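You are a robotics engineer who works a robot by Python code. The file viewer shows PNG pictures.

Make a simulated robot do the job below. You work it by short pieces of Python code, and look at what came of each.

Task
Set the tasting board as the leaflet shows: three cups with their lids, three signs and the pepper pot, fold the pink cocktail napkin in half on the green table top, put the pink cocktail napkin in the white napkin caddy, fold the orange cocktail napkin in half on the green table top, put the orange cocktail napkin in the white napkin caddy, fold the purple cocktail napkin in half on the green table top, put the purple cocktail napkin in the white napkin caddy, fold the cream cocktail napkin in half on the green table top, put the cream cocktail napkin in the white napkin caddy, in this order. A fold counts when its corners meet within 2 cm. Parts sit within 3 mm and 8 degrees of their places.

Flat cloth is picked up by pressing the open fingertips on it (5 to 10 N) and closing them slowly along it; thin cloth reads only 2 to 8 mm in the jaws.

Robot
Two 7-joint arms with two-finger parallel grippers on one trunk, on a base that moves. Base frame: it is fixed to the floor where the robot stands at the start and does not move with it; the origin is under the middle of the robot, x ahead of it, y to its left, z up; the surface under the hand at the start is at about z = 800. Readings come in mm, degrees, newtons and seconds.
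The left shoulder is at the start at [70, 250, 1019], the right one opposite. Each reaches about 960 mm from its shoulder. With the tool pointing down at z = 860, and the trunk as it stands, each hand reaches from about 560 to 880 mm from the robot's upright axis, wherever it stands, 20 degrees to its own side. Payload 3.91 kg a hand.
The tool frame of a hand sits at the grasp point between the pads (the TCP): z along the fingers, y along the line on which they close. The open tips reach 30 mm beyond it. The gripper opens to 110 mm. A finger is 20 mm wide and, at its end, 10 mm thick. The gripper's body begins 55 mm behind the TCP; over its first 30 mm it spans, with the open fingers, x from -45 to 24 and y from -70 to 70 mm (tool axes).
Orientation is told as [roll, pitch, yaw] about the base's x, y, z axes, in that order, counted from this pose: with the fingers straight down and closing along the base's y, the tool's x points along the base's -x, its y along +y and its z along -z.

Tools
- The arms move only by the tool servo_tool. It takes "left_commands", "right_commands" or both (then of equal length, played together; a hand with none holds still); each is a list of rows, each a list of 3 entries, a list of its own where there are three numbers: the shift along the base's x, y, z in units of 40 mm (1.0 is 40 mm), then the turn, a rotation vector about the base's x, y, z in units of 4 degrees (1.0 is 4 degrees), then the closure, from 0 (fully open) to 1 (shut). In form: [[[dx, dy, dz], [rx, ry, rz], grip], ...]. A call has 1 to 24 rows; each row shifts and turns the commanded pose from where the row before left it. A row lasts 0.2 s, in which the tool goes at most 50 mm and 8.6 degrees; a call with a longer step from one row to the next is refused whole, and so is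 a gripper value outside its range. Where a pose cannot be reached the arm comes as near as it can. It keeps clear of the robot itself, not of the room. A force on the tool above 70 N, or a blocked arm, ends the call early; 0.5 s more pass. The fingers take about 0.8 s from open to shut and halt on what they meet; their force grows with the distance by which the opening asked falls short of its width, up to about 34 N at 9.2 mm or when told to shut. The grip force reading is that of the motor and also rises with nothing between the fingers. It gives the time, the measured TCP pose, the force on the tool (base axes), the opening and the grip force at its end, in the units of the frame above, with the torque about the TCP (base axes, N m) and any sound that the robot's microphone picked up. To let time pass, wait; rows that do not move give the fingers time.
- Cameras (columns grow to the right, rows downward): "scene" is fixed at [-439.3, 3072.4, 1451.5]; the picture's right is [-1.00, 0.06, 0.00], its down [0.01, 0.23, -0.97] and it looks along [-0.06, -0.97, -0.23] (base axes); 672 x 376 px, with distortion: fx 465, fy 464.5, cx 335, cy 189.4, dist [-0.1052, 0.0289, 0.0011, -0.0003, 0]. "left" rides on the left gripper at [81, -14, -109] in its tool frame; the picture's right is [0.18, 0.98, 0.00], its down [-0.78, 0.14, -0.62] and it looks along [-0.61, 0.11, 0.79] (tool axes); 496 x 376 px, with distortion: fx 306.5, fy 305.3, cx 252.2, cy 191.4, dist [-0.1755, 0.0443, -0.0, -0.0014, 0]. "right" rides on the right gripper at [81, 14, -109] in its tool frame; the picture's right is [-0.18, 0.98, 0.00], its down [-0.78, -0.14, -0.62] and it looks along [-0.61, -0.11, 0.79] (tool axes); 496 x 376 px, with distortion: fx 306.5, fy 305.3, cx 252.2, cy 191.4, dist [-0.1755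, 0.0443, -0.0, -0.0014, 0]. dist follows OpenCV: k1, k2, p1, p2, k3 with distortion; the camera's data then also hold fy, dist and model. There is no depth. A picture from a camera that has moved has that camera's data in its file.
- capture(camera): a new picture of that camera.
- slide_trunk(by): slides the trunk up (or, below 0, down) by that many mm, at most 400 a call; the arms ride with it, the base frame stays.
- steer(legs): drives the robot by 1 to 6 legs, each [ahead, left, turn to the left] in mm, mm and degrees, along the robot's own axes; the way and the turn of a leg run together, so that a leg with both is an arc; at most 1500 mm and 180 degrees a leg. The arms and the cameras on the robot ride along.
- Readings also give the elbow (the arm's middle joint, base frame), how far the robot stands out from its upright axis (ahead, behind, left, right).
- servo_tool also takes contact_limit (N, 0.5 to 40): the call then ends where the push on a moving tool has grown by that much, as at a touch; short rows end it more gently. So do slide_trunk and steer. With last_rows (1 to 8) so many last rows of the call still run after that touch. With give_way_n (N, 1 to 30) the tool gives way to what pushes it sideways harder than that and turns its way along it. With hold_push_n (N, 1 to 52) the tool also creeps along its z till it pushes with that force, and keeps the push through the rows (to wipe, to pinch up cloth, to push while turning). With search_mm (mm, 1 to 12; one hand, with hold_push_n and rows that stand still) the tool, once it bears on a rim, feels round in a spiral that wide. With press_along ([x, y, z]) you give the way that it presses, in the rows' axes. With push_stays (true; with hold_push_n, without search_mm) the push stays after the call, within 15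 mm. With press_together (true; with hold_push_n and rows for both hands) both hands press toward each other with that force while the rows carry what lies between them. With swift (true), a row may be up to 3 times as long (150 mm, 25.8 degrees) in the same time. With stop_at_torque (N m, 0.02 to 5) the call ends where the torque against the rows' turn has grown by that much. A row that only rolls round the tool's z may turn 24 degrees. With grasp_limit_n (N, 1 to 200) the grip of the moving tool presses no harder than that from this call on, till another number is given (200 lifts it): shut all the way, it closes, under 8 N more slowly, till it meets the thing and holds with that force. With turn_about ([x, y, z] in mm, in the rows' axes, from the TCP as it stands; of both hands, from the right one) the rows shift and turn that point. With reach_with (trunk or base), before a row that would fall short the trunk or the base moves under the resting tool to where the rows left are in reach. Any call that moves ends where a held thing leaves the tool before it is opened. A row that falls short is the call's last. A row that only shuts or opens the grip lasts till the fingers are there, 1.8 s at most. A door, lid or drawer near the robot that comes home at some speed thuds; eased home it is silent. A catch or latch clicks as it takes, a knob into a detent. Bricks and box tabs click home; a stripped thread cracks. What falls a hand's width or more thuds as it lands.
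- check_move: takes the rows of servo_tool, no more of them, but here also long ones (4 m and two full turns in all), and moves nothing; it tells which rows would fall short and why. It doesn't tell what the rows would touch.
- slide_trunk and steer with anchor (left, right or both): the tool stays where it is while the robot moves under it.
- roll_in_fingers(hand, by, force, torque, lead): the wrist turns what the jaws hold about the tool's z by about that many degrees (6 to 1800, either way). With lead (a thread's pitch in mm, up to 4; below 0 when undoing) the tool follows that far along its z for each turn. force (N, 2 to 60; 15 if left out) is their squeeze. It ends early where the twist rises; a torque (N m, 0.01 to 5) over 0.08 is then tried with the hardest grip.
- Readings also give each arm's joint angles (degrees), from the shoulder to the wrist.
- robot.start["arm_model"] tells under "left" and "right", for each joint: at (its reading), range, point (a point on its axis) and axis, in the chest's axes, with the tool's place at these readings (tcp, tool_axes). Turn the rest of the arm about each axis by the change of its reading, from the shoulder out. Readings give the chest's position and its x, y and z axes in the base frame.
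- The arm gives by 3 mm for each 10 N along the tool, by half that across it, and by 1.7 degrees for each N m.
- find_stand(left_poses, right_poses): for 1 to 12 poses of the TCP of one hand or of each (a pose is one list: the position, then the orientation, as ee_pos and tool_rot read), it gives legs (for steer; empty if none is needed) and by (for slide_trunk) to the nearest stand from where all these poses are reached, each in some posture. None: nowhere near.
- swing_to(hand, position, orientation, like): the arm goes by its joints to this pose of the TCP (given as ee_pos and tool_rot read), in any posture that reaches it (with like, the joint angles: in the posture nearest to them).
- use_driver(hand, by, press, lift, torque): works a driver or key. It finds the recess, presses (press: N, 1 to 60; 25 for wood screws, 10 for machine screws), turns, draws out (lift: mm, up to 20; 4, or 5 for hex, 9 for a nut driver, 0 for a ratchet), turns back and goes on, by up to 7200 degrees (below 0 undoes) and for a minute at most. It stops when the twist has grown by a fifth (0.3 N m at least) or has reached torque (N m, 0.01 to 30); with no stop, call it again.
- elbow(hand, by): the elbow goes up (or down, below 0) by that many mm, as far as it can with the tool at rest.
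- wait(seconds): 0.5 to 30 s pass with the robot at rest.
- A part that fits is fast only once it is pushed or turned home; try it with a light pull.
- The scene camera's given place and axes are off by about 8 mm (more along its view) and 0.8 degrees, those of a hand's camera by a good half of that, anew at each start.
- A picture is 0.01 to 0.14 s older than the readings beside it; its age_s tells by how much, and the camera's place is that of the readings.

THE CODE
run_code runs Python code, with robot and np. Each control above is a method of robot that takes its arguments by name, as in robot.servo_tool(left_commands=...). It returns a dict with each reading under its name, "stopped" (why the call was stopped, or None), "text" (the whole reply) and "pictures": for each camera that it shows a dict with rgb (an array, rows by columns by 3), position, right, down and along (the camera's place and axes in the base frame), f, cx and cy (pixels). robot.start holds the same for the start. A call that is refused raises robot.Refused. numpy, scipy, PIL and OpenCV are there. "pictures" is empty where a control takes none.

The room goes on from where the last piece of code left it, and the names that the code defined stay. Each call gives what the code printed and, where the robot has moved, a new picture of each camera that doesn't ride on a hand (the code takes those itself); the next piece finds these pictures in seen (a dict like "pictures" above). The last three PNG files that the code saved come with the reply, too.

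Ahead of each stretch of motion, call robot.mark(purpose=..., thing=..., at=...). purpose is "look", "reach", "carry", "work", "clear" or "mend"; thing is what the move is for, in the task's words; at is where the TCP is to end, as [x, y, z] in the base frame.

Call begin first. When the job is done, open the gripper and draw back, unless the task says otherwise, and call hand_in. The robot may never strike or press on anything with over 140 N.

Request:
begin()

```text
The code runs in /workdir/runs/start0.
time: 0.0
left_ee_pos: [491.3, -95.7, 1083.5]
left_tool_rot: [0.3, 0.5, -0.1]
left_wrist_force: [0.0, 0.0, 0.0]
left_wrist_torque: [0.0, 0.0, 0.0]
left_finger_gap: 109.9
left_grip_force: 0.0
left_joint angles: [119.8, 5.0, -87.8, 83.9, -60.5, 97.6, -98.7]
left_elbow: [416.9, 265.2, 1217.8]
right_ee_pos: [360.4, -475.5, 1149.8]
right_tool_rot: [-0.2, -0.3, -0.1]
right_wrist_force: [0.0, 0.0, 0.0]
right_wrist_torque: [0.0, 0.0, 0.0]
right_finger_gap: 109.9
right_grip_force: 0.1
right_joint angles: [18.5, 123.0, 9.1, 108.1, -49.9, 104.5, -159.3]
right_elbow: [19.0, -583.9, 1233.8]
trunk travel left (down, up): [-454.0, 486.0]
robot x, y, heading: [1.5, -2.0, -0.2]
stands out: [540.0, 290.0, 330.0, 670.0]
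chest position: [3.0, -2.2, 1018.5]
chest axes: [[1.0, 0.0, -0.0028], [0.0, 1.0, 0.0019], [0.0028, -0.0019, 1.0]]
at 0 s; pictures: scene
```

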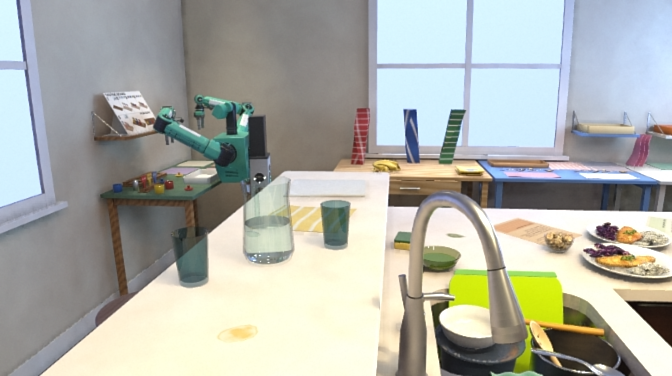

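```python
from PIL import Image
import cv2, json
print(robot.start.keys())
print(robot.start['arm_model'])
def save(p,name,scale=2):
    im=Image.fromarray(p['rgb']); im=im.resize((im.width*scale,im.height*scale),Image.LANCZOS); im.save(name)
L=robot.capture(camera='left'); R=robot.capture(camera='right')
print(L.keys())
print({k:v for k,v in L['pictures']['left'].items() if k!='rgb'})
save(L['pictures']['left'],'l.png'); save(R['pictures']['right'],'r.png')
s=robot.start['pictures']['scene']['rgb']
Image.fromarray(s[70:250,70:290]).resize((1100,900),Image.LANCZOS).save('s.png')
```

```text
dict_keys(['stopped', 'text', 'time', 'left_ee_pos', 'left_tool_rot', 'left_wrist_force', 'left_wrist_torque', 'left_finger_gap', 'left_grip_force', 'left_joint angles', 'left_elbow', 'right_ee_pos', 'right_tool_rot', 'right_wrist_force', 'right_wrist_torque', 'right_finger_gap', 'right_grip_force', 'right_joint angles', 'right_elbow', 'trunk travel left (down, up)', 'robot x, y, heading', 'stands out', 'chest position', 'chest axes', 'pictures', 'arm_model'])
{'left': {'at': [119.77, 4.99, -87.84, 83.87, -60.54, 97.59, -98.7], 'range': [[-66.0, 170.0], [-23.0, 147.0], [-147.0, 147.0], [2.0, 144.0], [-164.0, 164.0], [-115.0, 115.0], [-172.0, 172.0]], 'point': [[67.2, 176.3, 0.2], [67.2, 251.9, 0.0], [170.8, 262.5, 59.7], [413.6, 267.2, 200.4], [448.2, 155.0, 225.5], [485.6, -91.6, 258.4], [485.4, -91.6, 203.4]], 'axis': [[0.0, -1.0, 0.0019], [-0.4989, 0.0016, 0.8666], [-0.8634, -0.0879, -0.4969], [0.5014, -0.0393, -0.8643], [-0.1483, 0.9803, -0.1306], [0.9888, 0.1493, -0.0022], [0.0024, -0.0011, 1.0]], 'slides': [False, False, False, False, False, False, False], 'tcp': [485.1, -91.4, 68.4], 'tool_axes': [[-1.0, 0.0019, 0.0024], [0.0019, 1.0, 0.0011], [-0.0024, 0.0011, -1.0]]}, 'right':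 {'at': [18.5, 123.04, 9.09, 108.09, -49.94, 104.5, -159.27], 'range': [[-66.0, 170.0], [-23.0, 147.0], [-147.0, 147.0], [2.0, 144.0], [-164.0, 164.0], [-115.0, 115.0], [-172.0, 172.0]], 'point': [[67.2, -172.5, 0.8], [67.2, -248.1, 1.0], [46.2, -348.6, 63.2], [15.3, -581.3, 217.1], [124.4, -556.1, 260.3], [351.7, -469.9, 325.3], [352.3, -470.2, 270.3]], 'axis': [[0.0, -1.0, 0.0019], [-0.9475, -0.0006, -0.3199], [-0.1744, -0.8373, 0.5181], [-0.4145, 0.5397, 0.7327], [0.9032, 0.3427, 0.2585], [-0.3522, 0.9359, -0.0102], [0.0115, -0.0066, -0.9999]], 'slides': [False, False, False, False, False, False, False], 'tcp': [353.9, -471.1, 135.3], 'tool_axes': [[-0.9999, 0.0018, -0.0116], [0.0019, 1.0, -0.0066], [0.0115, -0.0066, -0.9999]]}}
dict_keys(['stopped', 'text', 'taken', 'pictures'])
{'position': array([ 411.7, -110.8, 1193. ]), 'right': array([-0.1753,  0.9844,  0.0072]), 'down': array([0.7811, 0.1347, 0.6097]), 'along': array([ 0.5993,  0.1126, -0.7927]), 'f': 306.5, 'cx': 252.2, 'cy': 191.4, 'fy': 305.3, 'dist': array([-0.1755,  0.0443, -0.    , -0.0014,  0.    ]), 'model': 'radial', 'age_s': 0.029}
at 0 s; pictures: l.png, r.png, s.png
```

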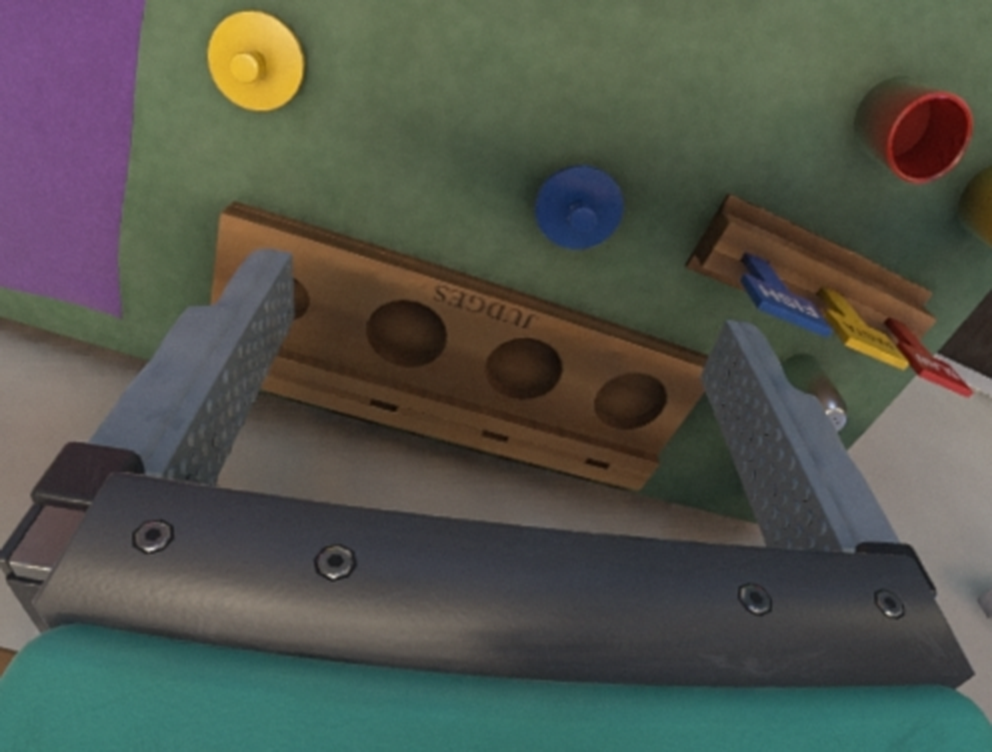

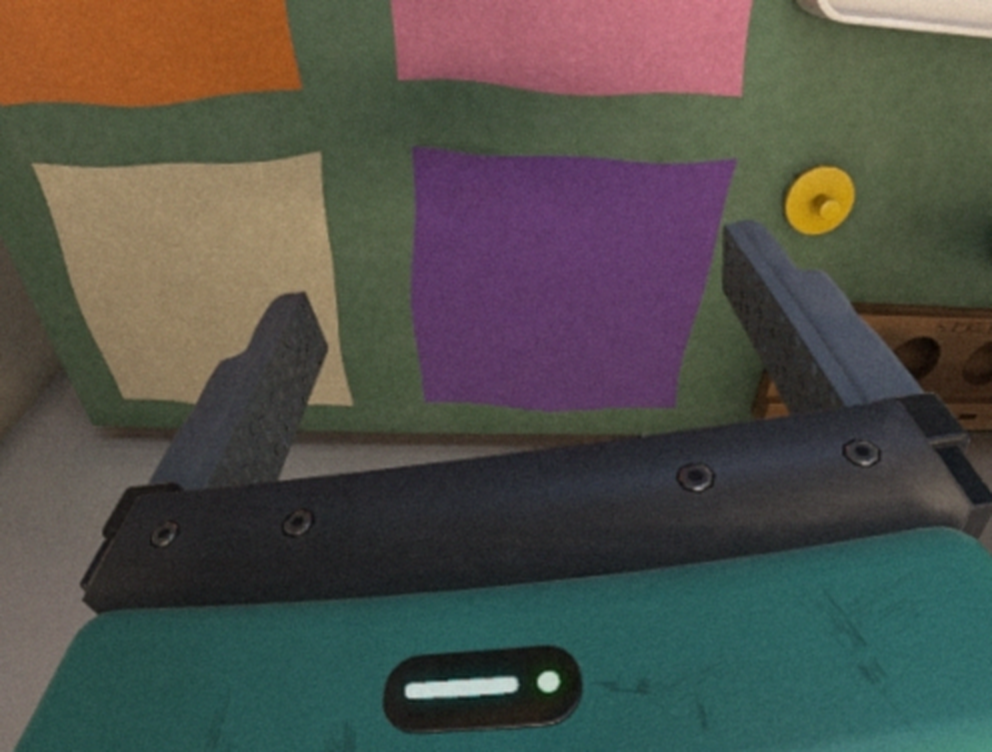

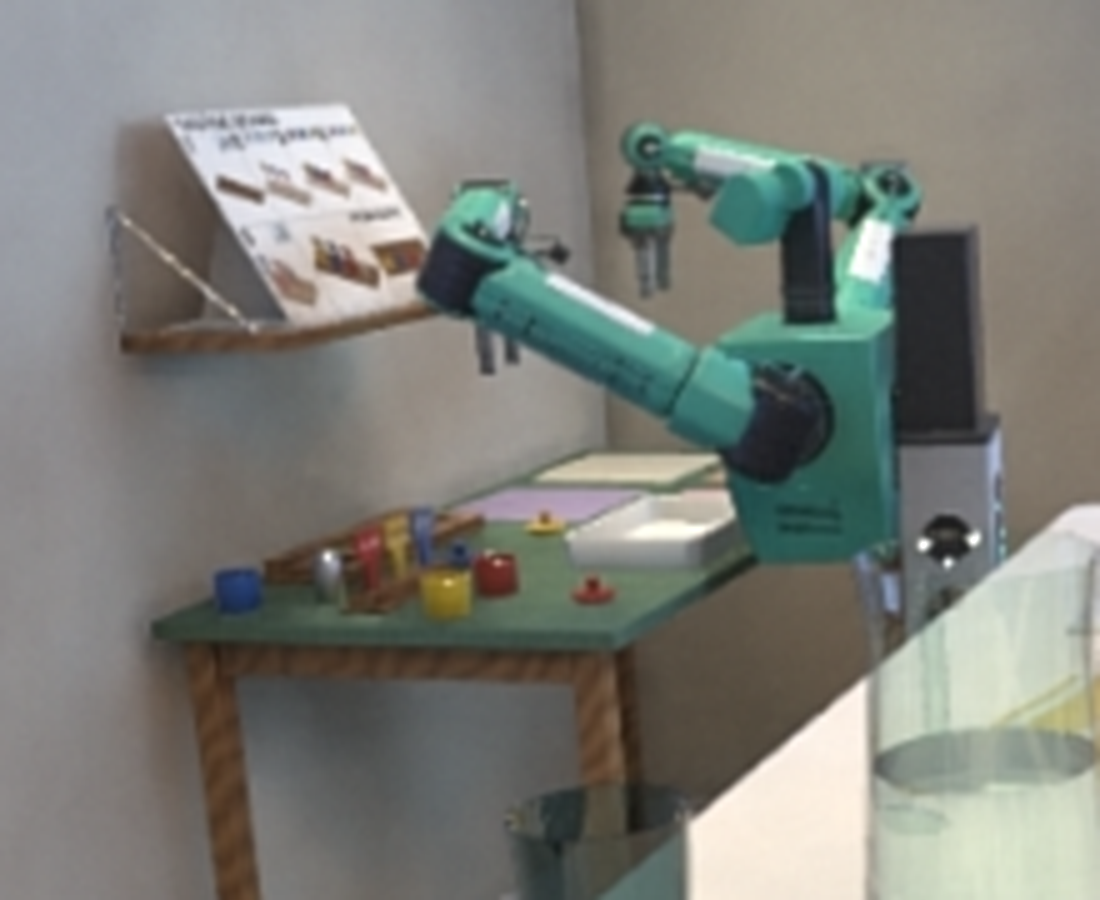

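```python
from scipy.spatial.transform import Rotation as Rot
def K(p): return np.array([[p['f'],0,p['cx']],[0,p.get('fy',p['f']),p['cy']],[0,0,1.]])
def ray(p,u,v):
    pt=cv2.undistortPointsIter(np.array([[[u,v]]],float),K(p),np.array(p['dist'],float),None,None,(cv2.TERM_CRITERIA_COUNT|cv2.TERM_CRITERIA_EPS,100,1e-9))[0,0]
    d=np.array(p['right'])*pt[0]+np.array(p['down'])*pt[1]+np.array(p['along'])
    return np.array(p['position'],float), d/np.linalg.norm(d)
def hit(p,u,v,z):
    o,d=ray(p,u,v); return o+d*(z-o[2])/d[2]
def proj(p,X):
    X=np.atleast_2d(np.array(X,float))-np.array(p['position'])
    c=np.stack([X@np.array(p['right']),X@np.array(p['down']),X@np.array(p['along'])],1)
    uv,_=cv2.projectPoints(c,np.zeros(3),np.zeros(3),K(p),np.array(p['dist'],float))
    return uv[:,0]
def tri(obs):
    A=np.zeros((3,3));b=np.zeros(3)
    for p,u,v in obs:
        o,d=ray(p,u,v);M=np.eye(3)-np.outer(d,d);A+=M;b+=M@o
    X=np.linalg.solve(A,b)
    return X,[np.round(proj(p,X)[0]-[u,v],1) for p,u,v in obs]
np.set_printoptions(precision=1,suppress=True,linewidth=150)
L0=L['pictures']['left'];R0=R['pictures']['right'];S0=robot.start['pictures']['scene']
print('ylid',tri([(L0,123,33),(R0,414,104)]))
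for n,(u,v) in dict(ylid=(128,30),blid=(290,104),redcup=(455,62),b1=(113,105),b2=(352,182),b3=(321,244),h1=(203,166),h2=(262,184),h3=(315,200),pepper=(400,187),rack=(365,100),tabl=(0,160),tabr=(375,260)).items():
    print(n,hit(L0,u,v,800))
for n,(u,v) in dict(ylid=(410,100),pur1=(207,74),pur2=(368,80),pur3=(338,203),pur4=(213,200),cr1=(17,82),cr2=(161,76),cr3=(176,202),cr4=(62,199),pk1=(199,40),pk2=(370,48),or1=(151,45),tabc=(47,213),cad=(415,10)).items():
    print(n,hit(R0,u,v,800))
for n,(u,v) in dict(tfar=(101,196),tnear=(194,199),bcup=(118,192),ycup=(159,193),rcup=(169,189),rlid=(189,190),cad=(185,183),cad2=(210,183),ylid=(179,176),pepper=(136,191)).items():
    print(n,hit(S0,u,v,800))
for n,(u,v) in dict(tl=(103,93),tr=(139,91),bl=(127,134),shelf=(94,138)).items():
    o,d=ray(S0,u,v)
    print(n,[o+d*(y-o[1])/d[1] for y in (200,0,-200,-400)])
```

```text
ylid (array([ 489.6, -244.3,  825.5]), [array([-0.2,  0.6]), array([ 0.1, -0.4])])
ylid [ 490.  -246.9  800. ]
blid [553.4 -30.9 800. ]
redcup [446.4 174.7 800. ]
b1 [ 592.7 -270.6  800. ]
b2 [662.5 100.7 800. ]
b3 [811.3  96.2 800. ]
h1 [ 673.2 -137.5  800. ]
h2 [691.5 -42.2 800. ]
h3 [708.9  51.6 800. ]
pepper [657.4 188.1 800. ]
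rack [527.1  69.1 800. ]
tabl [ 714.9 -480.9  800. ]
tabr [842.1 226.1 800. ]
ylid [ 494.7 -239.4  800. ]
pur1 [ 402.3 -552.5  800. ]
pur2 [ 451.9 -311.4  800. ]
pur3 [ 695.6 -363.6  800. ]
pur4 [ 642.9 -606.   800. ]
cr1 [ 339.7 -864.8  800. ]
cr2 [ 390.6 -622.1  800. ]
cr3 [ 634.8 -680.1  800. ]
cr4 [ 583.9 -920.9  800. ]
pk1 [ 351.5 -551.1  800. ]
pk2 [ 402.8 -308.5  800. ]
or1 [ 342.9 -621.5  800. ]
tabc [ 614.  -982.4  800. ]
cad [ 355.8 -241.8  800. ]
tfar [780.4 405.4 800. ]
tnear [203.7 509.4 800. ]
bcup [716.1 309.2 800. ]
ycup [450.9 351.2 800. ]
rcup [420.  248.7 800. ]
rlid [286.9 283.9 800. ]
cad [362.7  80.8 800. ]
cad2 [196.6  92.  800. ]
ylid [ 464.3 -153.6  800. ]
pepper [611.9 289.7 800. ]
tl [array([ 794.4,  200. , 1392.4]), array([ 880.3,    0. , 1388.3]), array([ 966.2, -200. , 1384.2]), array([1052.1, -400. , 1380.1])]
tr [array([ 572.6,  200. , 1399.7]), array([ 643.1,    0. , 1396.1]), array([ 713.5, -200. , 1392.5]), array([ 784. , -400. , 1388.9])]
bl [array([ 668.6,  200. , 1140.3]), array([ 745.7,    0. , 1118.7]), array([ 822.9, -200. , 1097. ]), array([ 900. , -400. , 1075.3])]
shelf [array([ 877.9,  200. , 1119.6]), array([ 969.6,    0. , 1096.5]), array([1061.3, -200. , 1073.4]), array([1153. , -400. , 1050.2])]
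at 0 s; pictures: none, as the robot has not moved
```

```python
from scipy.optimize import least_squares
def sc(x,y): return (70+(x+0.5)/5-0.5,70+(y+0.5)/5-0.5)
known=[((490,-245,815),sc(545,522)),((491,-41,1054),sc(487,372)),((491,-151,1054),sc(512,361)),((360,-475,1120),sc(655,294)),((548,-35,815),sc(458,560)),((446,170,825),sc(495,573))]
def rotcam(p,rv,dt=(0,0,0)):
    q=dict(p);M=Rot.from_rotvec(rv).as_matrix()
    for k in('right','down','along'): q[k]=M@np.array(p[k])
    q['position']=np.array(p['position'])+np.array(dt)
    return q
f=lambda x: np.concatenate([proj(rotcam(S0,x),X)[0]-uv for X,uv in known]+[x*30])
r=least_squares(f,np.zeros(3));print(np.degrees(r.x),r.fun)
S1=rotcam(S0,r.x)
for n,(u,v) in dict(tfar=sc(153,628),tnear=sc(617,638),bcup=sc(238,607),ycup=sc(447,613),rcup=sc(495,590),rlid=sc(593,597),cad=sc(580,562),cad2=sc(700,566),ylid=sc(545,528),pepper=sc(330,597)).items():
    print(n,hit(S1,u,v,800))
for n,(u,v) in dict(tl=sc(166,114),tr=sc(346,104),bl=sc(287,322),shelf=sc(123,338),shelff=sc(270,336)).items():
    o,d=ray(S1,u,v)
    print(n,[o+d*(y-o[1])/d[1] for y in (200,0,-200,-400)])
print(hit(L0,420,230,800),hit(L0,495,125,800))
```

```text
[-0.2 -0.4 -0.1] [-0.2 -0.2  0.4  0.7 -0.   0.8 -0.1 -0.4  0.6 -1.6 -0.6  0.6 -0.1 -0.2 -0.1]
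tfar [826.  309.2 800. ]
tnear [231.3 414.1 800. ]
bcup [761.6 204.5 800. ]
ycup [476.8 264.7 800. ]
rcup [452.6 140.2 800. ]
rlid [313.1 193.9 800. ]
cad [383.4 -22.3 800. ]
cad2 [212.3  21.1 800. ]
ylid [ 495.8 -268.1  800. ]
pepper [660. 159. 800.]
tl [array([ 788.4,  200. , 1413.4]), array([ 873.9,    0. , 1410.8]), array([ 959.4, -200. , 1408.1]), array([1044.9, -400. , 1405.5])]
tr [array([ 567.,  200., 1419.]), array([ 637.1,    0. , 1416.7]), array([ 707.2, -200. , 1414.5]), array([ 777.2, -400. , 1412.2])]
bl [array([ 663.7,  200. , 1157.1]), array([ 740.5,    0. , 1136.6]), array([ 817.3, -200. , 1116.1]), array([ 894.1, -400. , 1095.6])]
shelf [array([ 870.9,  200. , 1142.9]), array([ 962.1,    0. , 1121.4]), array([1053.3, -200. , 1099.9]), array([1144.5, -400. , 1078.4])]
shelff [array([ 686.6,  200. , 1140.4]), array([ 765. ,   -0. , 1118.7]), array([ 843.3, -200. , 1097. ]), array([ 921.7, -400. , 1075.4])]
[746.6 280.6 800. ] [515.3 295.6 800. ]
at 0 s; pictures: none, as the robot has not moved
```

```python
from scipy.spatial.transform import Slerp
R0m=np.diag([-1.,1,-1])
def rpy2R(r): return Rot.from_euler('xyz',r,degrees=True).as_matrix()@R0m
def R2rpy(M): return Rot.from_matrix(M@R0m).as_euler('xyz',degrees=True)
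state=dict(robot.start)
grip={'left':0.0,'right':0.0}
def upd(r):
    for k,v in r.items():
        if k not in('pictures',): state[k]=v
    return r
def pose(h): return np.array(state[h+'_ee_pos'],float), rpy2R(state[h+'_tool_rot'])
# camera mounts in tool frame from the start pictures
mount={}
for h,p in(('left',L0),('right',R0)):
    P,M=pose(h); mount[h]=(M.T@(p['position']-P), M.T@np.stack([p['right'],p['down'],p['along']],1))
    print(h,mount[h][0],np.round(mount[h][1].T,3).tolist())
def vcam(h,P,M):
    t,A=mount[h];B=M@A;q={k:L0[k] for k in('f','fy','cx','cy','dist')}
    q.update(position=np.array(P)+M@t,right=B[:,0],down=B[:,1],along=B[:,2]);return q
def path(h,wps,v=42.,w=7.5,n=None,start=None,blend=True):
    """wps: list of (pos, R or rpy or None, grip or None). smooth path -> rows"""
    P,M=start if start is not None else pose(h); g=grip[h]
    Ps=[P];Ms=[M];gs=[g]
    for wp in wps:
        p,m,gg=(list(wp)+[None,None])[:3]
        Ps.append(np.array(p,float) if p is not None else Ps[-1])
        if m is None: m=Ms[-1]
        m=np.array(m,float)
        Ms.append(rpy2R(m) if m.ndim==1 else m); gs.append(gs[-1] if gg is None else gg)
    Ps=np.array(Ps);Rs=Rot.from_matrix(np.array(Ms))
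    cost=[max(np.linalg.norm(Ps[i+1]-Ps[i])/v,np.degrees((Rs[i+1]*Rs[i].inv()).magnitude())/w,1e-3) for i in range(len(Ps)-1)]
    T=np.concatenate([[0],np.cumsum(cost)]);tot=T[-1]
    if n is None: n=int(np.ceil(tot+ (1.5 if tot>1.5 else 0.5)))
    # trapezoid speed
    sp=np.ones(n)
    if n>=4: sp[0]=0.55;sp[-1]=0.35;sp[-2]=0.75
    elif n==3: sp[0]=0.8;sp[-1]=0.6
    s=np.concatenate([[0],np.cumsum(sp)]);s=s/s[-1]*tot;s[-1]=tot;s=np.clip(s,0,tot)
    Pk=np.stack([np.interp(s,T,Ps[:,i]) for i in range(3)],1);Rk=Slerp(T,Rs)(s);gk=np.interp(s,T,gs)
    rows=[]
    for i in range(n):
        rows.append([((Pk[i+1]-Pk[i])/40).tolist(),(np.degrees((Rk[i+1]*Rk[i].inv()).as_rotvec())/4).tolist(),float(np.clip(gk[i+1],0,1))])
    return rows
def show(r,hs=('left','right')):
    print('t',r.get('time'),'stopped',r.get('stopped'))
    for h in hs:
        print(' ',h,r[h+'_ee_pos'],r[h+'_tool_rot'],'F',r[h+'_wrist_force'],'T',r[h+'_wrist_torque'],'gap',r[h+'_finger_gap'],'gf',r[h+'_grip_force'])
def run(h,rows,quiet=False,**kw):
    r=upd(robot.servo_tool(**{h+'_commands':rows},**kw)); grip[h]=rows[-1][2]
    if not quiet: show(r,(h,))
    return r
def chk(h,rows):
    r=robot.check_move(**{h+'_commands':rows});print(r['text']);return r
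M=rpy2R([0,-55,5]);C=np.array([400,-330,1380.]);P=C-M@mount['right'][0];print(P)
print(proj(vcam('right',P,M),[[800,-270,1265],[902,-50,1410],[813,-470,1410],[752,-17,1130],[663,-437,1130]]))
rows=path('right',[(P,M)]);print(len(rows));chk('right',rows)
```

```text
left [  80.5  -14.7 -108.9] [[0.177, 0.984, -0.001], [-0.776, 0.139, -0.616], [-0.606, 0.11, 0.788]]
right [  80.6   14.1 -109.3] [[-0.179, 0.984, -0.002], [-0.775, -0.142, -0.615], [-0.606, -0.109, 0.788]]
[ 536.4 -332.2 1383.3]
[[288.9  84.5]
 [420.3 171.1]
 [159.8 213.6]
 [463.9 -44.1]
 [108.8 -58.4]]
10
every row is in reach
at 0 s; pictures: scene
```

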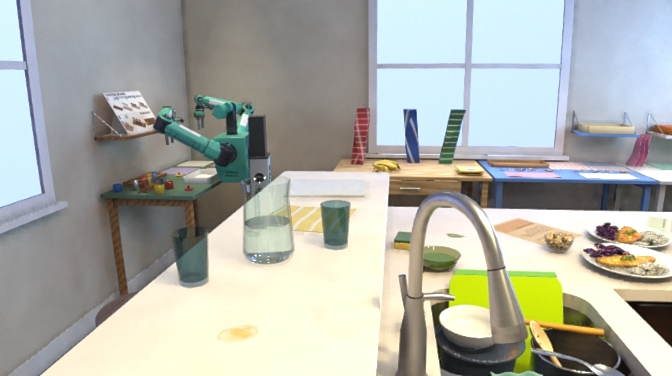

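```python
M=rpy2R([0,-42,3]);C=np.array([390,-310,1420.]);P=C-M@mount['right'][0];print(P)
print(proj(vcam('right',P,M),[[800,-270,1265],[902,-50,1410],[813,-470,1410],[752,-17,1130],[663,-437,1130]]))
rows=path('right',[(P,M)])
c=chk('right',rows)
if 'every row' in c['text']:
    robot.mark(purpose='look',thing='leaflet',at=P.tolist())
    r=run('right',rows);print(r['pictures'].keys())
    R1=robot.capture(camera='right')['pictures']['right']
    Image.fromarray(R1['rgb'][::-1,::-1]).resize((1488,1128),Image.LANCZOS).save('r.png')
```

```text
[ 523.5 -317.1 1392.7]
[[290.2 130.5]
 [426.6 216.8]
 [163.7 250.4]
 [445.2  14.8]
 [133.9   5.8]]
every row is in reach
t 3.2 stopped None
  right [522.8, -316.4, 1393.9] [0.1, -42.1, 2.7] F [-0.3, -0.1, 0.2] T [0.02, -0.01, 0.0] gap 109.9 gf 0.1
dict_keys([])
at 3 s; pictures: scene, r.png
```

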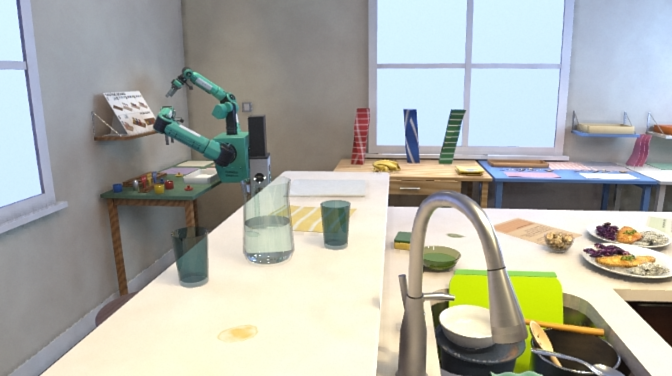

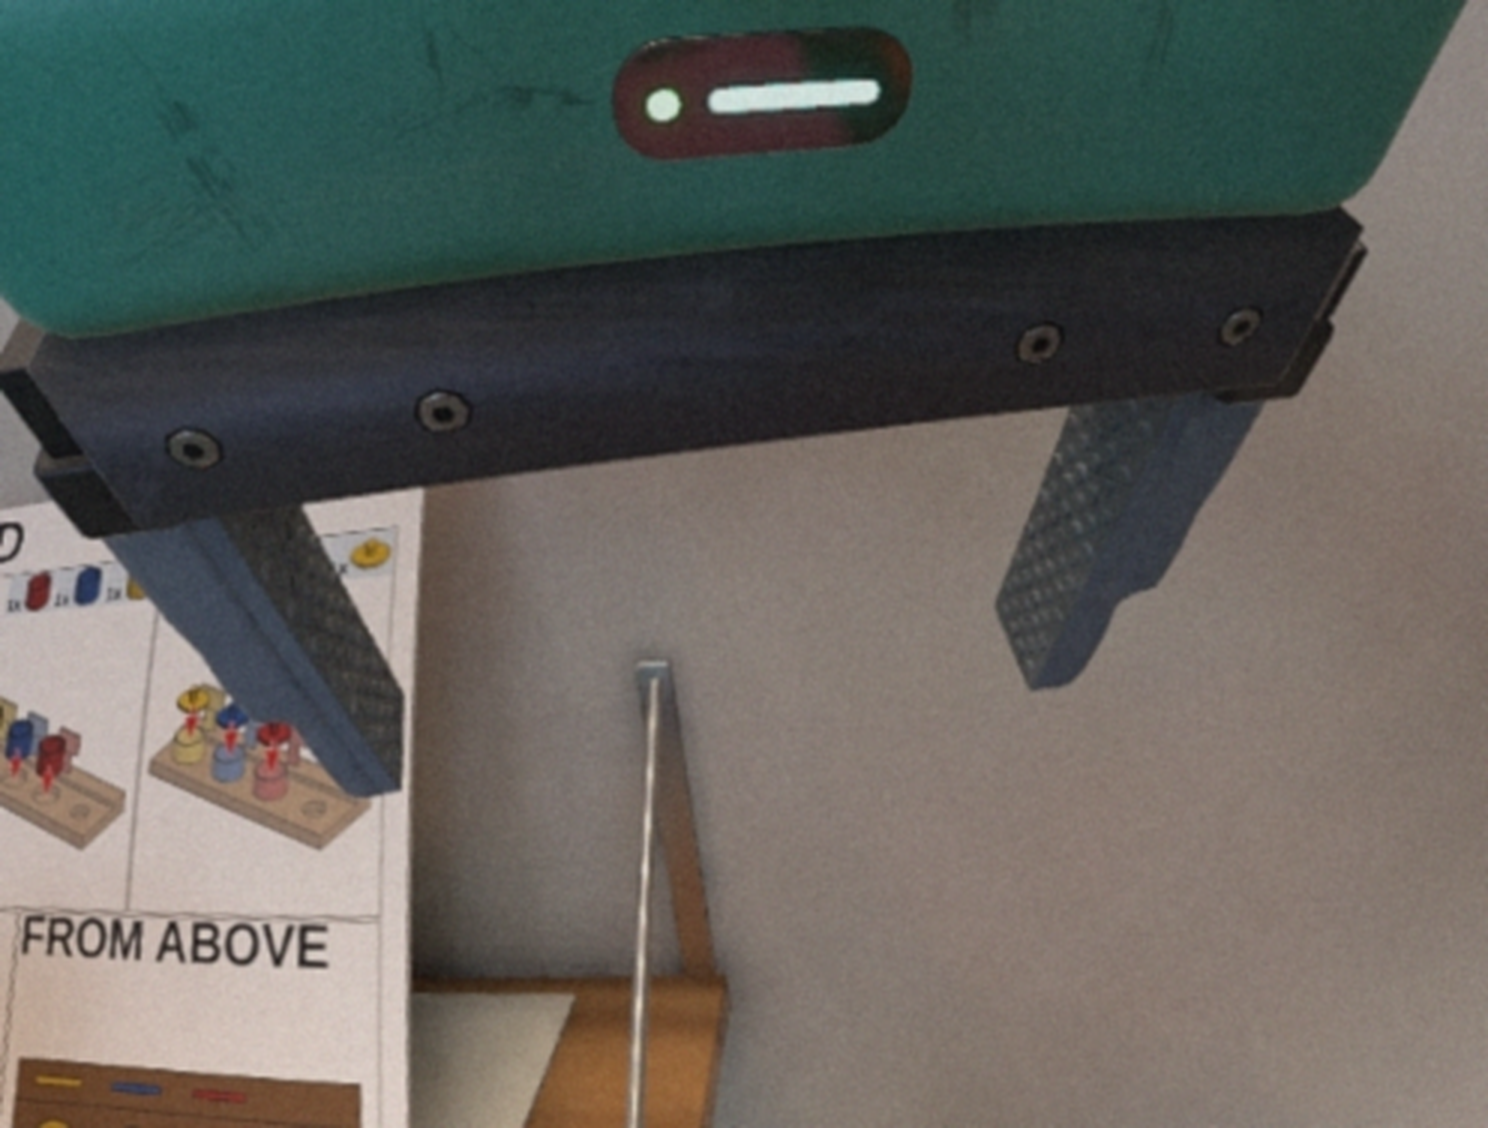

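```python
def fl(x,y,s=3): return (495-((x+.5)/s-.5),375-((y+.5)/s-.5))
X,e=tri([(R1,*fl(422,488)),(S1,*sc(346,104))]);print(X,e)
TR=X
u_=np.array([np.sin(np.radians(11)),np.cos(np.radians(11)),0]);n_=np.array([u_[1],-u_[0],0])
def hitplane(p,u,v,X0,nn):
    o,d=ray(p,u,v);return o+d*((X0-o)@nn)/(d@nn)
TL=hitplane(S1,*sc(166,114),TR,n_);print(TL)
BL=hitplane(S1,*sc(287,322),TL,u_);print(BL)
print('shelf',hit(S1,*sc(123,338),BL[2]),hit(R1,*fl(725,980),BL[2]))
```

```text
[ 715.1 -224.1 1406.7] [array([1.2, 6.9]), array([0.2, 1.1])]
[ 794.7  185.3 1413.2]
[ 659.2  211.7 1158.3]
shelf [ 805.7  343.  1158.3] [ 750.8 -305.2 1158.3]
at 3 s; pictures: none, as the robot has not moved
```

```python
def both(wl,wr,**kw):
    a=path('left',wl,**kw);b=path('right',wr,**kw);n=max(len(a),len(b))
    return path('left',wl,n=n),path('right',wr,n=n)
def run2(a,b,**kw):
    r=upd(robot.servo_tool(left_commands=a,right_commands=b,**kw));grip['left']=a[-1][2];grip['right']=b[-1][2];show(r);return r
def cap(h,name=None,s=3,flip=True):
    p=robot.capture(camera=h)['pictures'][h]
    if name:
        a=p['rgb'][::-1,::-1] if flip else p['rgb']
        Image.fromarray(a).resize((a.shape[1]*s,a.shape[0]*s),Image.LANCZOS).save(name)
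    return p
BR=BL+TR-TL
for pitch,yaw,C in[(-35,12,[320,-40,1450]),(-38,15,[300,-80,1430]),(-33,8,[330,0,1470])]:
    M=rpy2R([0,pitch,yaw]);P=np.array(C)-M@mount['right'][0];print(P)
    print(proj(vcam('right',P,M),[TL,TR,BL,BR]).tolist())
    a,b=both([([430,170,1060],[0,0,-18])],[(P,M)])
    print(robot.check_move(left_commands=a,right_commands=b)['text'])
```

```text
[ 448.8  -27.  1406.7]
[[369.0654570504685, 247.67865137669344], [87.86722478802221, 264.3589074035006], [383.437937244436, 63.76009596622161], [77.99426502573328, 29.143108558808848]]
right hand would fall short: row 5, 6, 7, 8, 9 (row 5: joint 2 at its end (1 is at the shoulder); short by 36.0 mm and 1.0 degrees; another posture of the arm reaches the last pose; with reach_with the robot looks for a place from which the rows are in reach)
[ 429.9  -59.8 1393.5]
[[367.5753878319406, 244.31900292451678], [104.2954347320327, 264.9431276461341], [387.65873944808834, 71.5518650945063], [95.21216393289916, 31.00230049581762]]
right hand would fall short: row 6, 7, 8, 9 (row 6: joint 2 at its end (1 is at the shoulder); short by 23.0 mm and 1.0 degrees; another posture of the arm reaches the last pose; with reach_with the robot looks for a place from which the rows are in reach)
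[ 457.8    3.7 1422.2]
[[370.2235608485254, 244.45254917710525], [81.4938198565861, 259.4388420566107], [377.06820223642524, 52.88877320667521], [68.7599543205445, 32.47311001512469]]
right hand would fall short: row 4, 5, 6, 7, 8, 9, 10 (row 4: joint 2 at its end (1 is at the shoulder); short by 9.0 mm and 0.0 degrees; another posture of the arm reaches the last pose; with reach_with the robot looks for a place from which the rows are in reach)
at 3 s; pictures: scene
```

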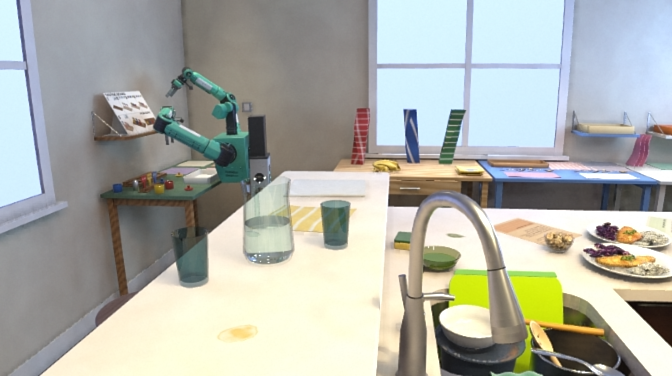

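```python
print(state['right_joint angles'])
for pitch,yaw,C in[(-44,30,[350,-150,1430]),(-46,35,[360,-190,1420]),(-43,25,[340,-110,1430]),(-42,20,[340,-70,1430])]:
    M=rpy2R([0,pitch,yaw]);P=np.array(C)-M@mount['right'][0];print(P)
    print(np.round(proj(vcam('right',P,M),[TL,TR,BL,BR])).tolist())
    a,b=both([([430,170,1060],[0,0,-18])],[(P,M)])
    print(robot.check_move(left_commands=a,right_commands=b)['text'])
```

```text
[-11.8, 139.3, 56.9, 80.6, -61.0, 86.4, -150.7]
[ 473.   -95.3 1407.4]
[[328.0, 217.0], [57.0, 236.0], [363.0, 49.0], [66.0, -63.0]]
right hand would fall short: row 8, 9 (row 8: joint 2 at its end (1 is at the shoulder); short by 23.0 mm and 3.0 degrees; another posture of the arm reaches the last pose; with reach_with the robot looks for a place from which the rows are in reach)
[ 478.3 -124.3 1402. ]
[[321.0, 213.0], [62.0, 236.0], [359.0, 52.0], [82.0, -77.0]]
every row is in reach
[ 466.9  -66.4 1405. ]
[[334.0, 221.0], [54.0, 242.0], [365.0, 47.0], [50.0, -42.0]]
right hand would fall short: row 6, 7, 8, 9 (row 6: joint 2 at its end (1 is at the shoulder); short by 9.0 mm and 1.0 degrees; another posture of the arm reaches the last pose; with reach_with the robot looks for a place from which the rows are in reach)
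[ 469.8  -37.7 1402.7]
[[342.0, 225.0], [52.0, 248.0], [369.0, 41.0], [36.0, -28.0]]
right hand would fall short: row 5, 6, 7, 8, 9 (row 5: joint 2 at its end (1 is at the shoulder); short by 7.0 mm and 0.0 degrees; another posture of the arm reaches the last pose; with reach_with the robot looks for a place from which the rows are in reach)
at 3 s; pictures: scene
```

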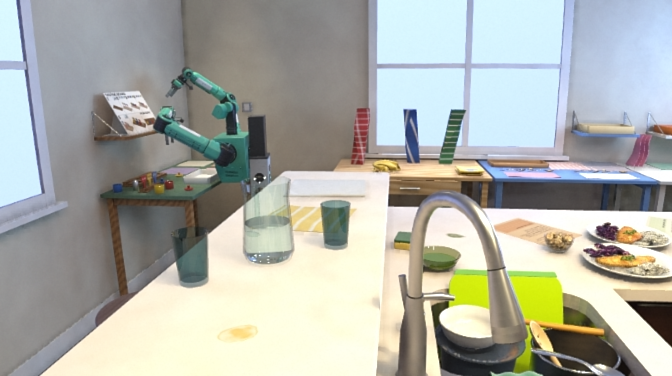

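```python
for pitch,yaw,C in[(-36,22,[330,-130,1420]),(-37,25,[335,-160,1415]),(-38,28,[340,-190,1410])]:
    M=rpy2R([0,pitch,yaw]);P=np.array(C)-M@mount['right'][0];print(P)
    print(np.round(proj(vcam('right',P,M),[TL,TR,BL,BR])).tolist())
    a,b=both([([430,170,1060],[0,0,-18])],[(P,M)])
    t=robot.check_move(left_commands=a,right_commands=b)['text'];print(t)
    if 'every row' in t:
        robot.mark(purpose='look',thing='leaflet and the parts for the tasting board',at=P.tolist())
        run2(a,b);R2=cap('right','r.png');L1=cap('left','l.png');break
```

```text
[ 455.3  -94.6 1378.9]
[[365.0, 262.0], [95.0, 282.0], [391.0, 91.0], [105.0, 21.0]]
right hand would fall short: row 7, 8, 9 (row 7: joint 2 at its end (1 is at the shoulder); short by 15.0 mm and 1.0 degrees; another posture of the arm reaches the last pose; with reach_with the robot looks for a place from which the rows are in reach)
[ 458.9 -117.8 1376.2]
[[363.0, 259.0], [102.0, 281.0], [393.0, 94.0], [119.0, 13.0]]
right hand would fall short: row 9 (row 9: joint 2 at its end (1 is at the shoulder); short by 7.0 mm and 1.0 degrees; another posture of the arm reaches the last pose; with reach_with the robot looks for a place from which the rows are in reach)
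[ 462.1 -141.  1373.5]
[[360.0, 257.0], [110.0, 279.0], [392.0, 97.0], [134.0, 8.0]]
every row is in reach
t 6.2 stopped None
  left [429.2, 171.5, 1060.7] [-0.3, -0.1, -18.1] F [-0.4, -0.5, -0.1] T [0.06, -0.06, 0.01] gap 109.9 gf 0.1
  right [461.9, -141.2, 1373.1] [-0.1, -37.9, 28.3] F [-0.2, -0.2, -0.2] T [0.02, -0.03, -0.01] gap 109.9 gf 0.1
at 6 s; pictures: scene, r.png, l.png
```

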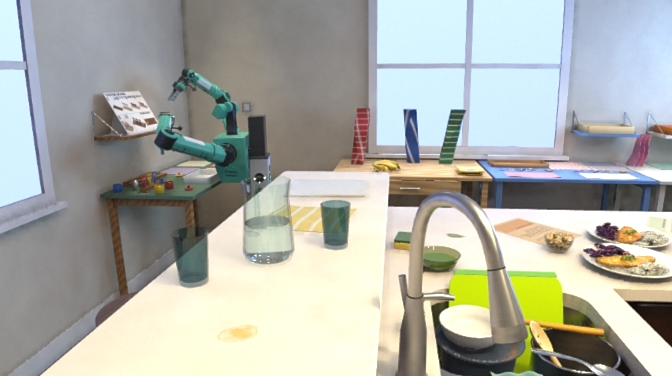

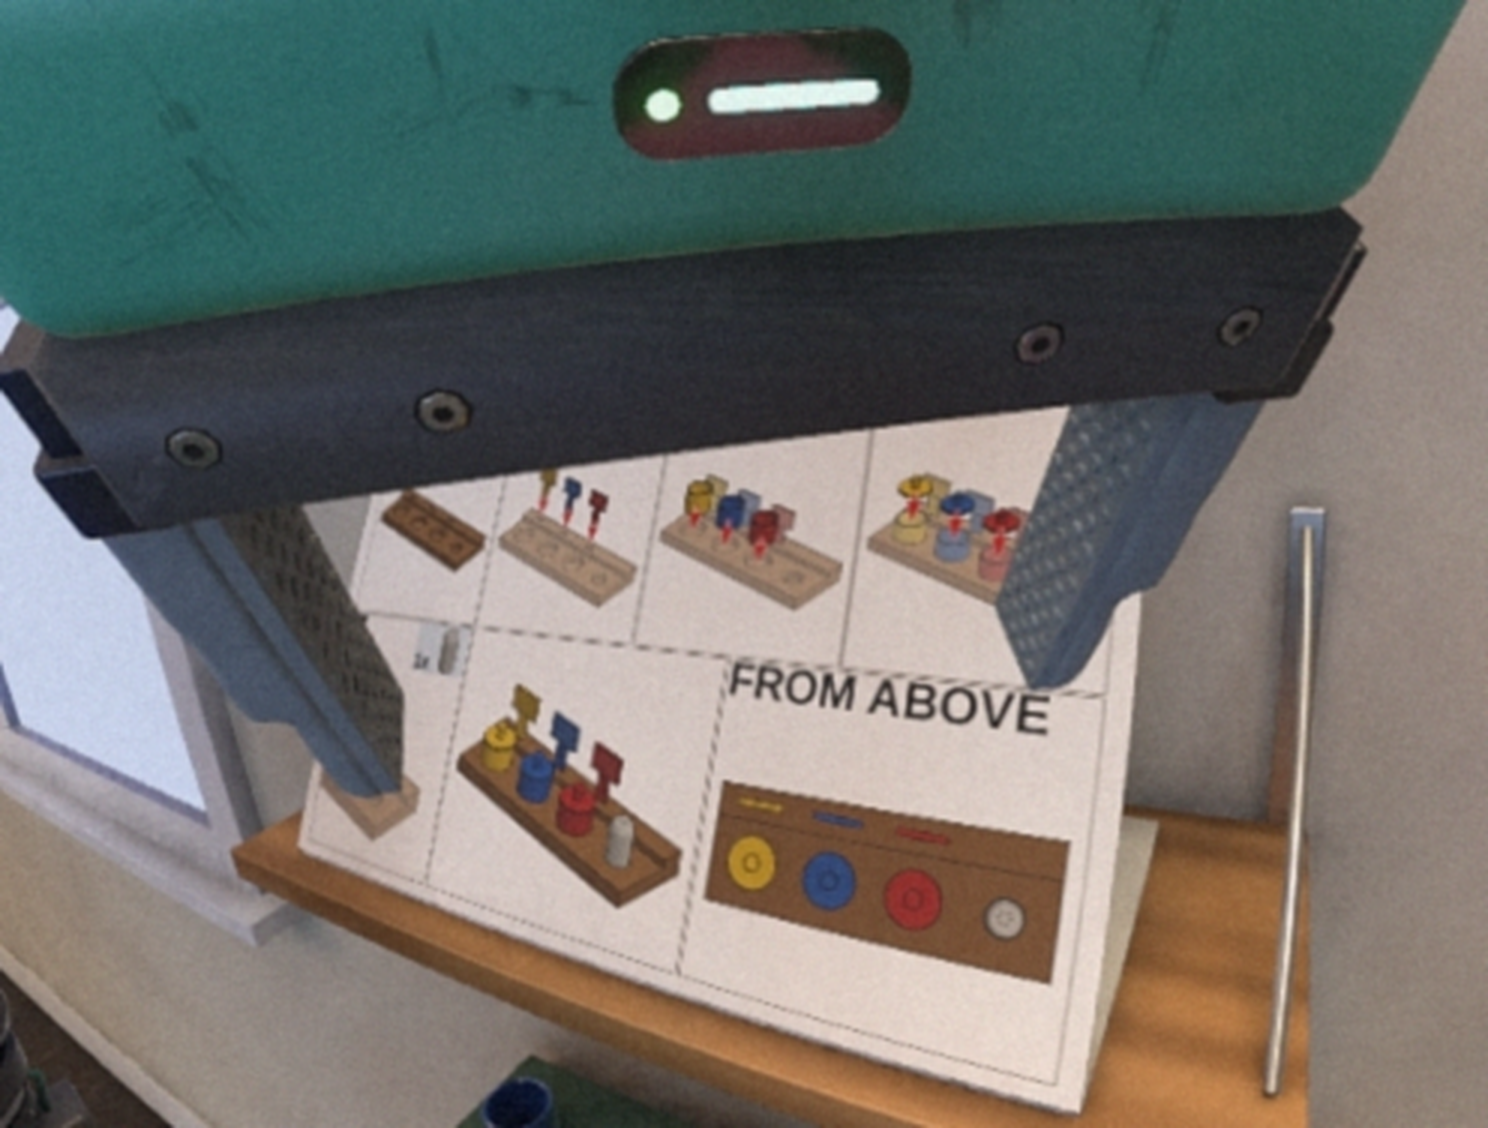

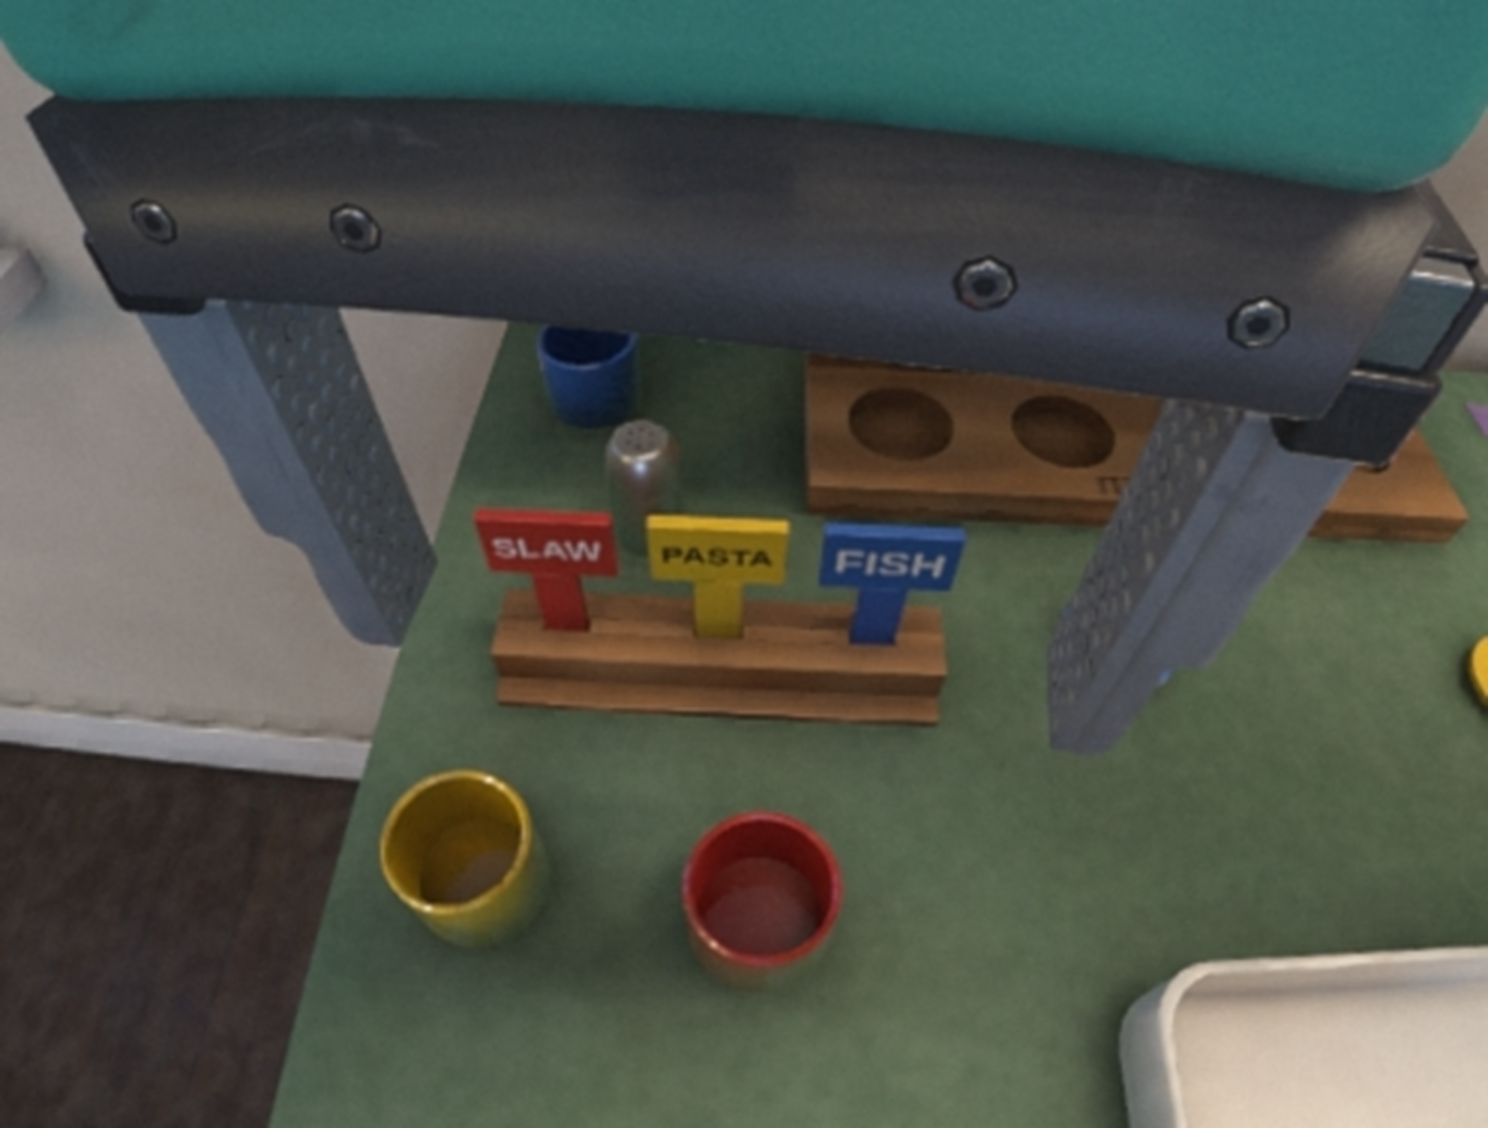

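```python
from PIL import ImageDraw
# work in flipped (upright) pixel coordinates from now on
def F(p):
    q=dict(p);q['rgb']=p['rgb'][::-1,::-1].copy();q['right']=-np.array(p['right']);q['down']=-np.array(p['down'])
    q['cx']=495-p['cx'];q['cy']=375-p['cy'];d=np.array(p['dist'],float).copy();d[2:4]*=-1;q['dist']=d;return q
def crop(p,box,name,s=None,pts=None,gam=1.0,step=10,lines=None):
    x0,y0,x1,y1=box;s=s or int(min(1400/(x1-x0),1100/(y1-y0)))
    a=p['rgb'][y0:y1,x0:x1].astype(float)/255;a=(a**gam*255).astype(np.uint8)
    im=Image.fromarray(a).resize(((x1-x0)*s,(y1-y0)*s),Image.BICUBIC);d=ImageDraw.Draw(im)
    for x in range((x0//step+1)*step,x1,step):
        X=(x-x0+.5)*s;d.line([X,0,X,8],fill='white');d.text((X+2,8),str(x),fill='white')
    for y in range((y0//step+1)*step,y1,step):
        Y=(y-y0+.5)*s;d.line([0,Y,8,Y],fill='white');d.text((10,Y-5),str(y),fill='white')
    if pts is not None:
        for u,v in pts:
            X=(u-x0+.5)*s;Y=(v-y0+.5)*s;d.ellipse([X-1.5,Y-1.5,X+1.5,Y+1.5],fill=(0,255,255))
    if lines is not None:
        for ln in lines: d.line([((u-x0+.5)*s,(v-y0+.5)*s) for u,v in ln],fill=(0,255,255))
    im.save(name);print(name,'origin',x0,y0,'scale',s)
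    return lambda X,Y:(x0+(X+.5)/s-.5,y0+(Y+.5)/s-.5)
fL0,fL1,fR0,fR1,fR2=map(F,(L0,L1,R0,R1,R2))
cA=crop(fL0,(0,120,200,320),'a.png',gam=0.7)
cB=crop(fL0,(140,120,400,290),'b.png',gam=0.7)
cC=crop(fL1,(145,100,395,250),'c.png',gam=0.7)
```

```text
a.png origin 0 120 scale 5
b.png origin 140 120 scale 5
c.png origin 145 100 scale 5
at 6 s; pictures: a.png, b.png, c.png
```

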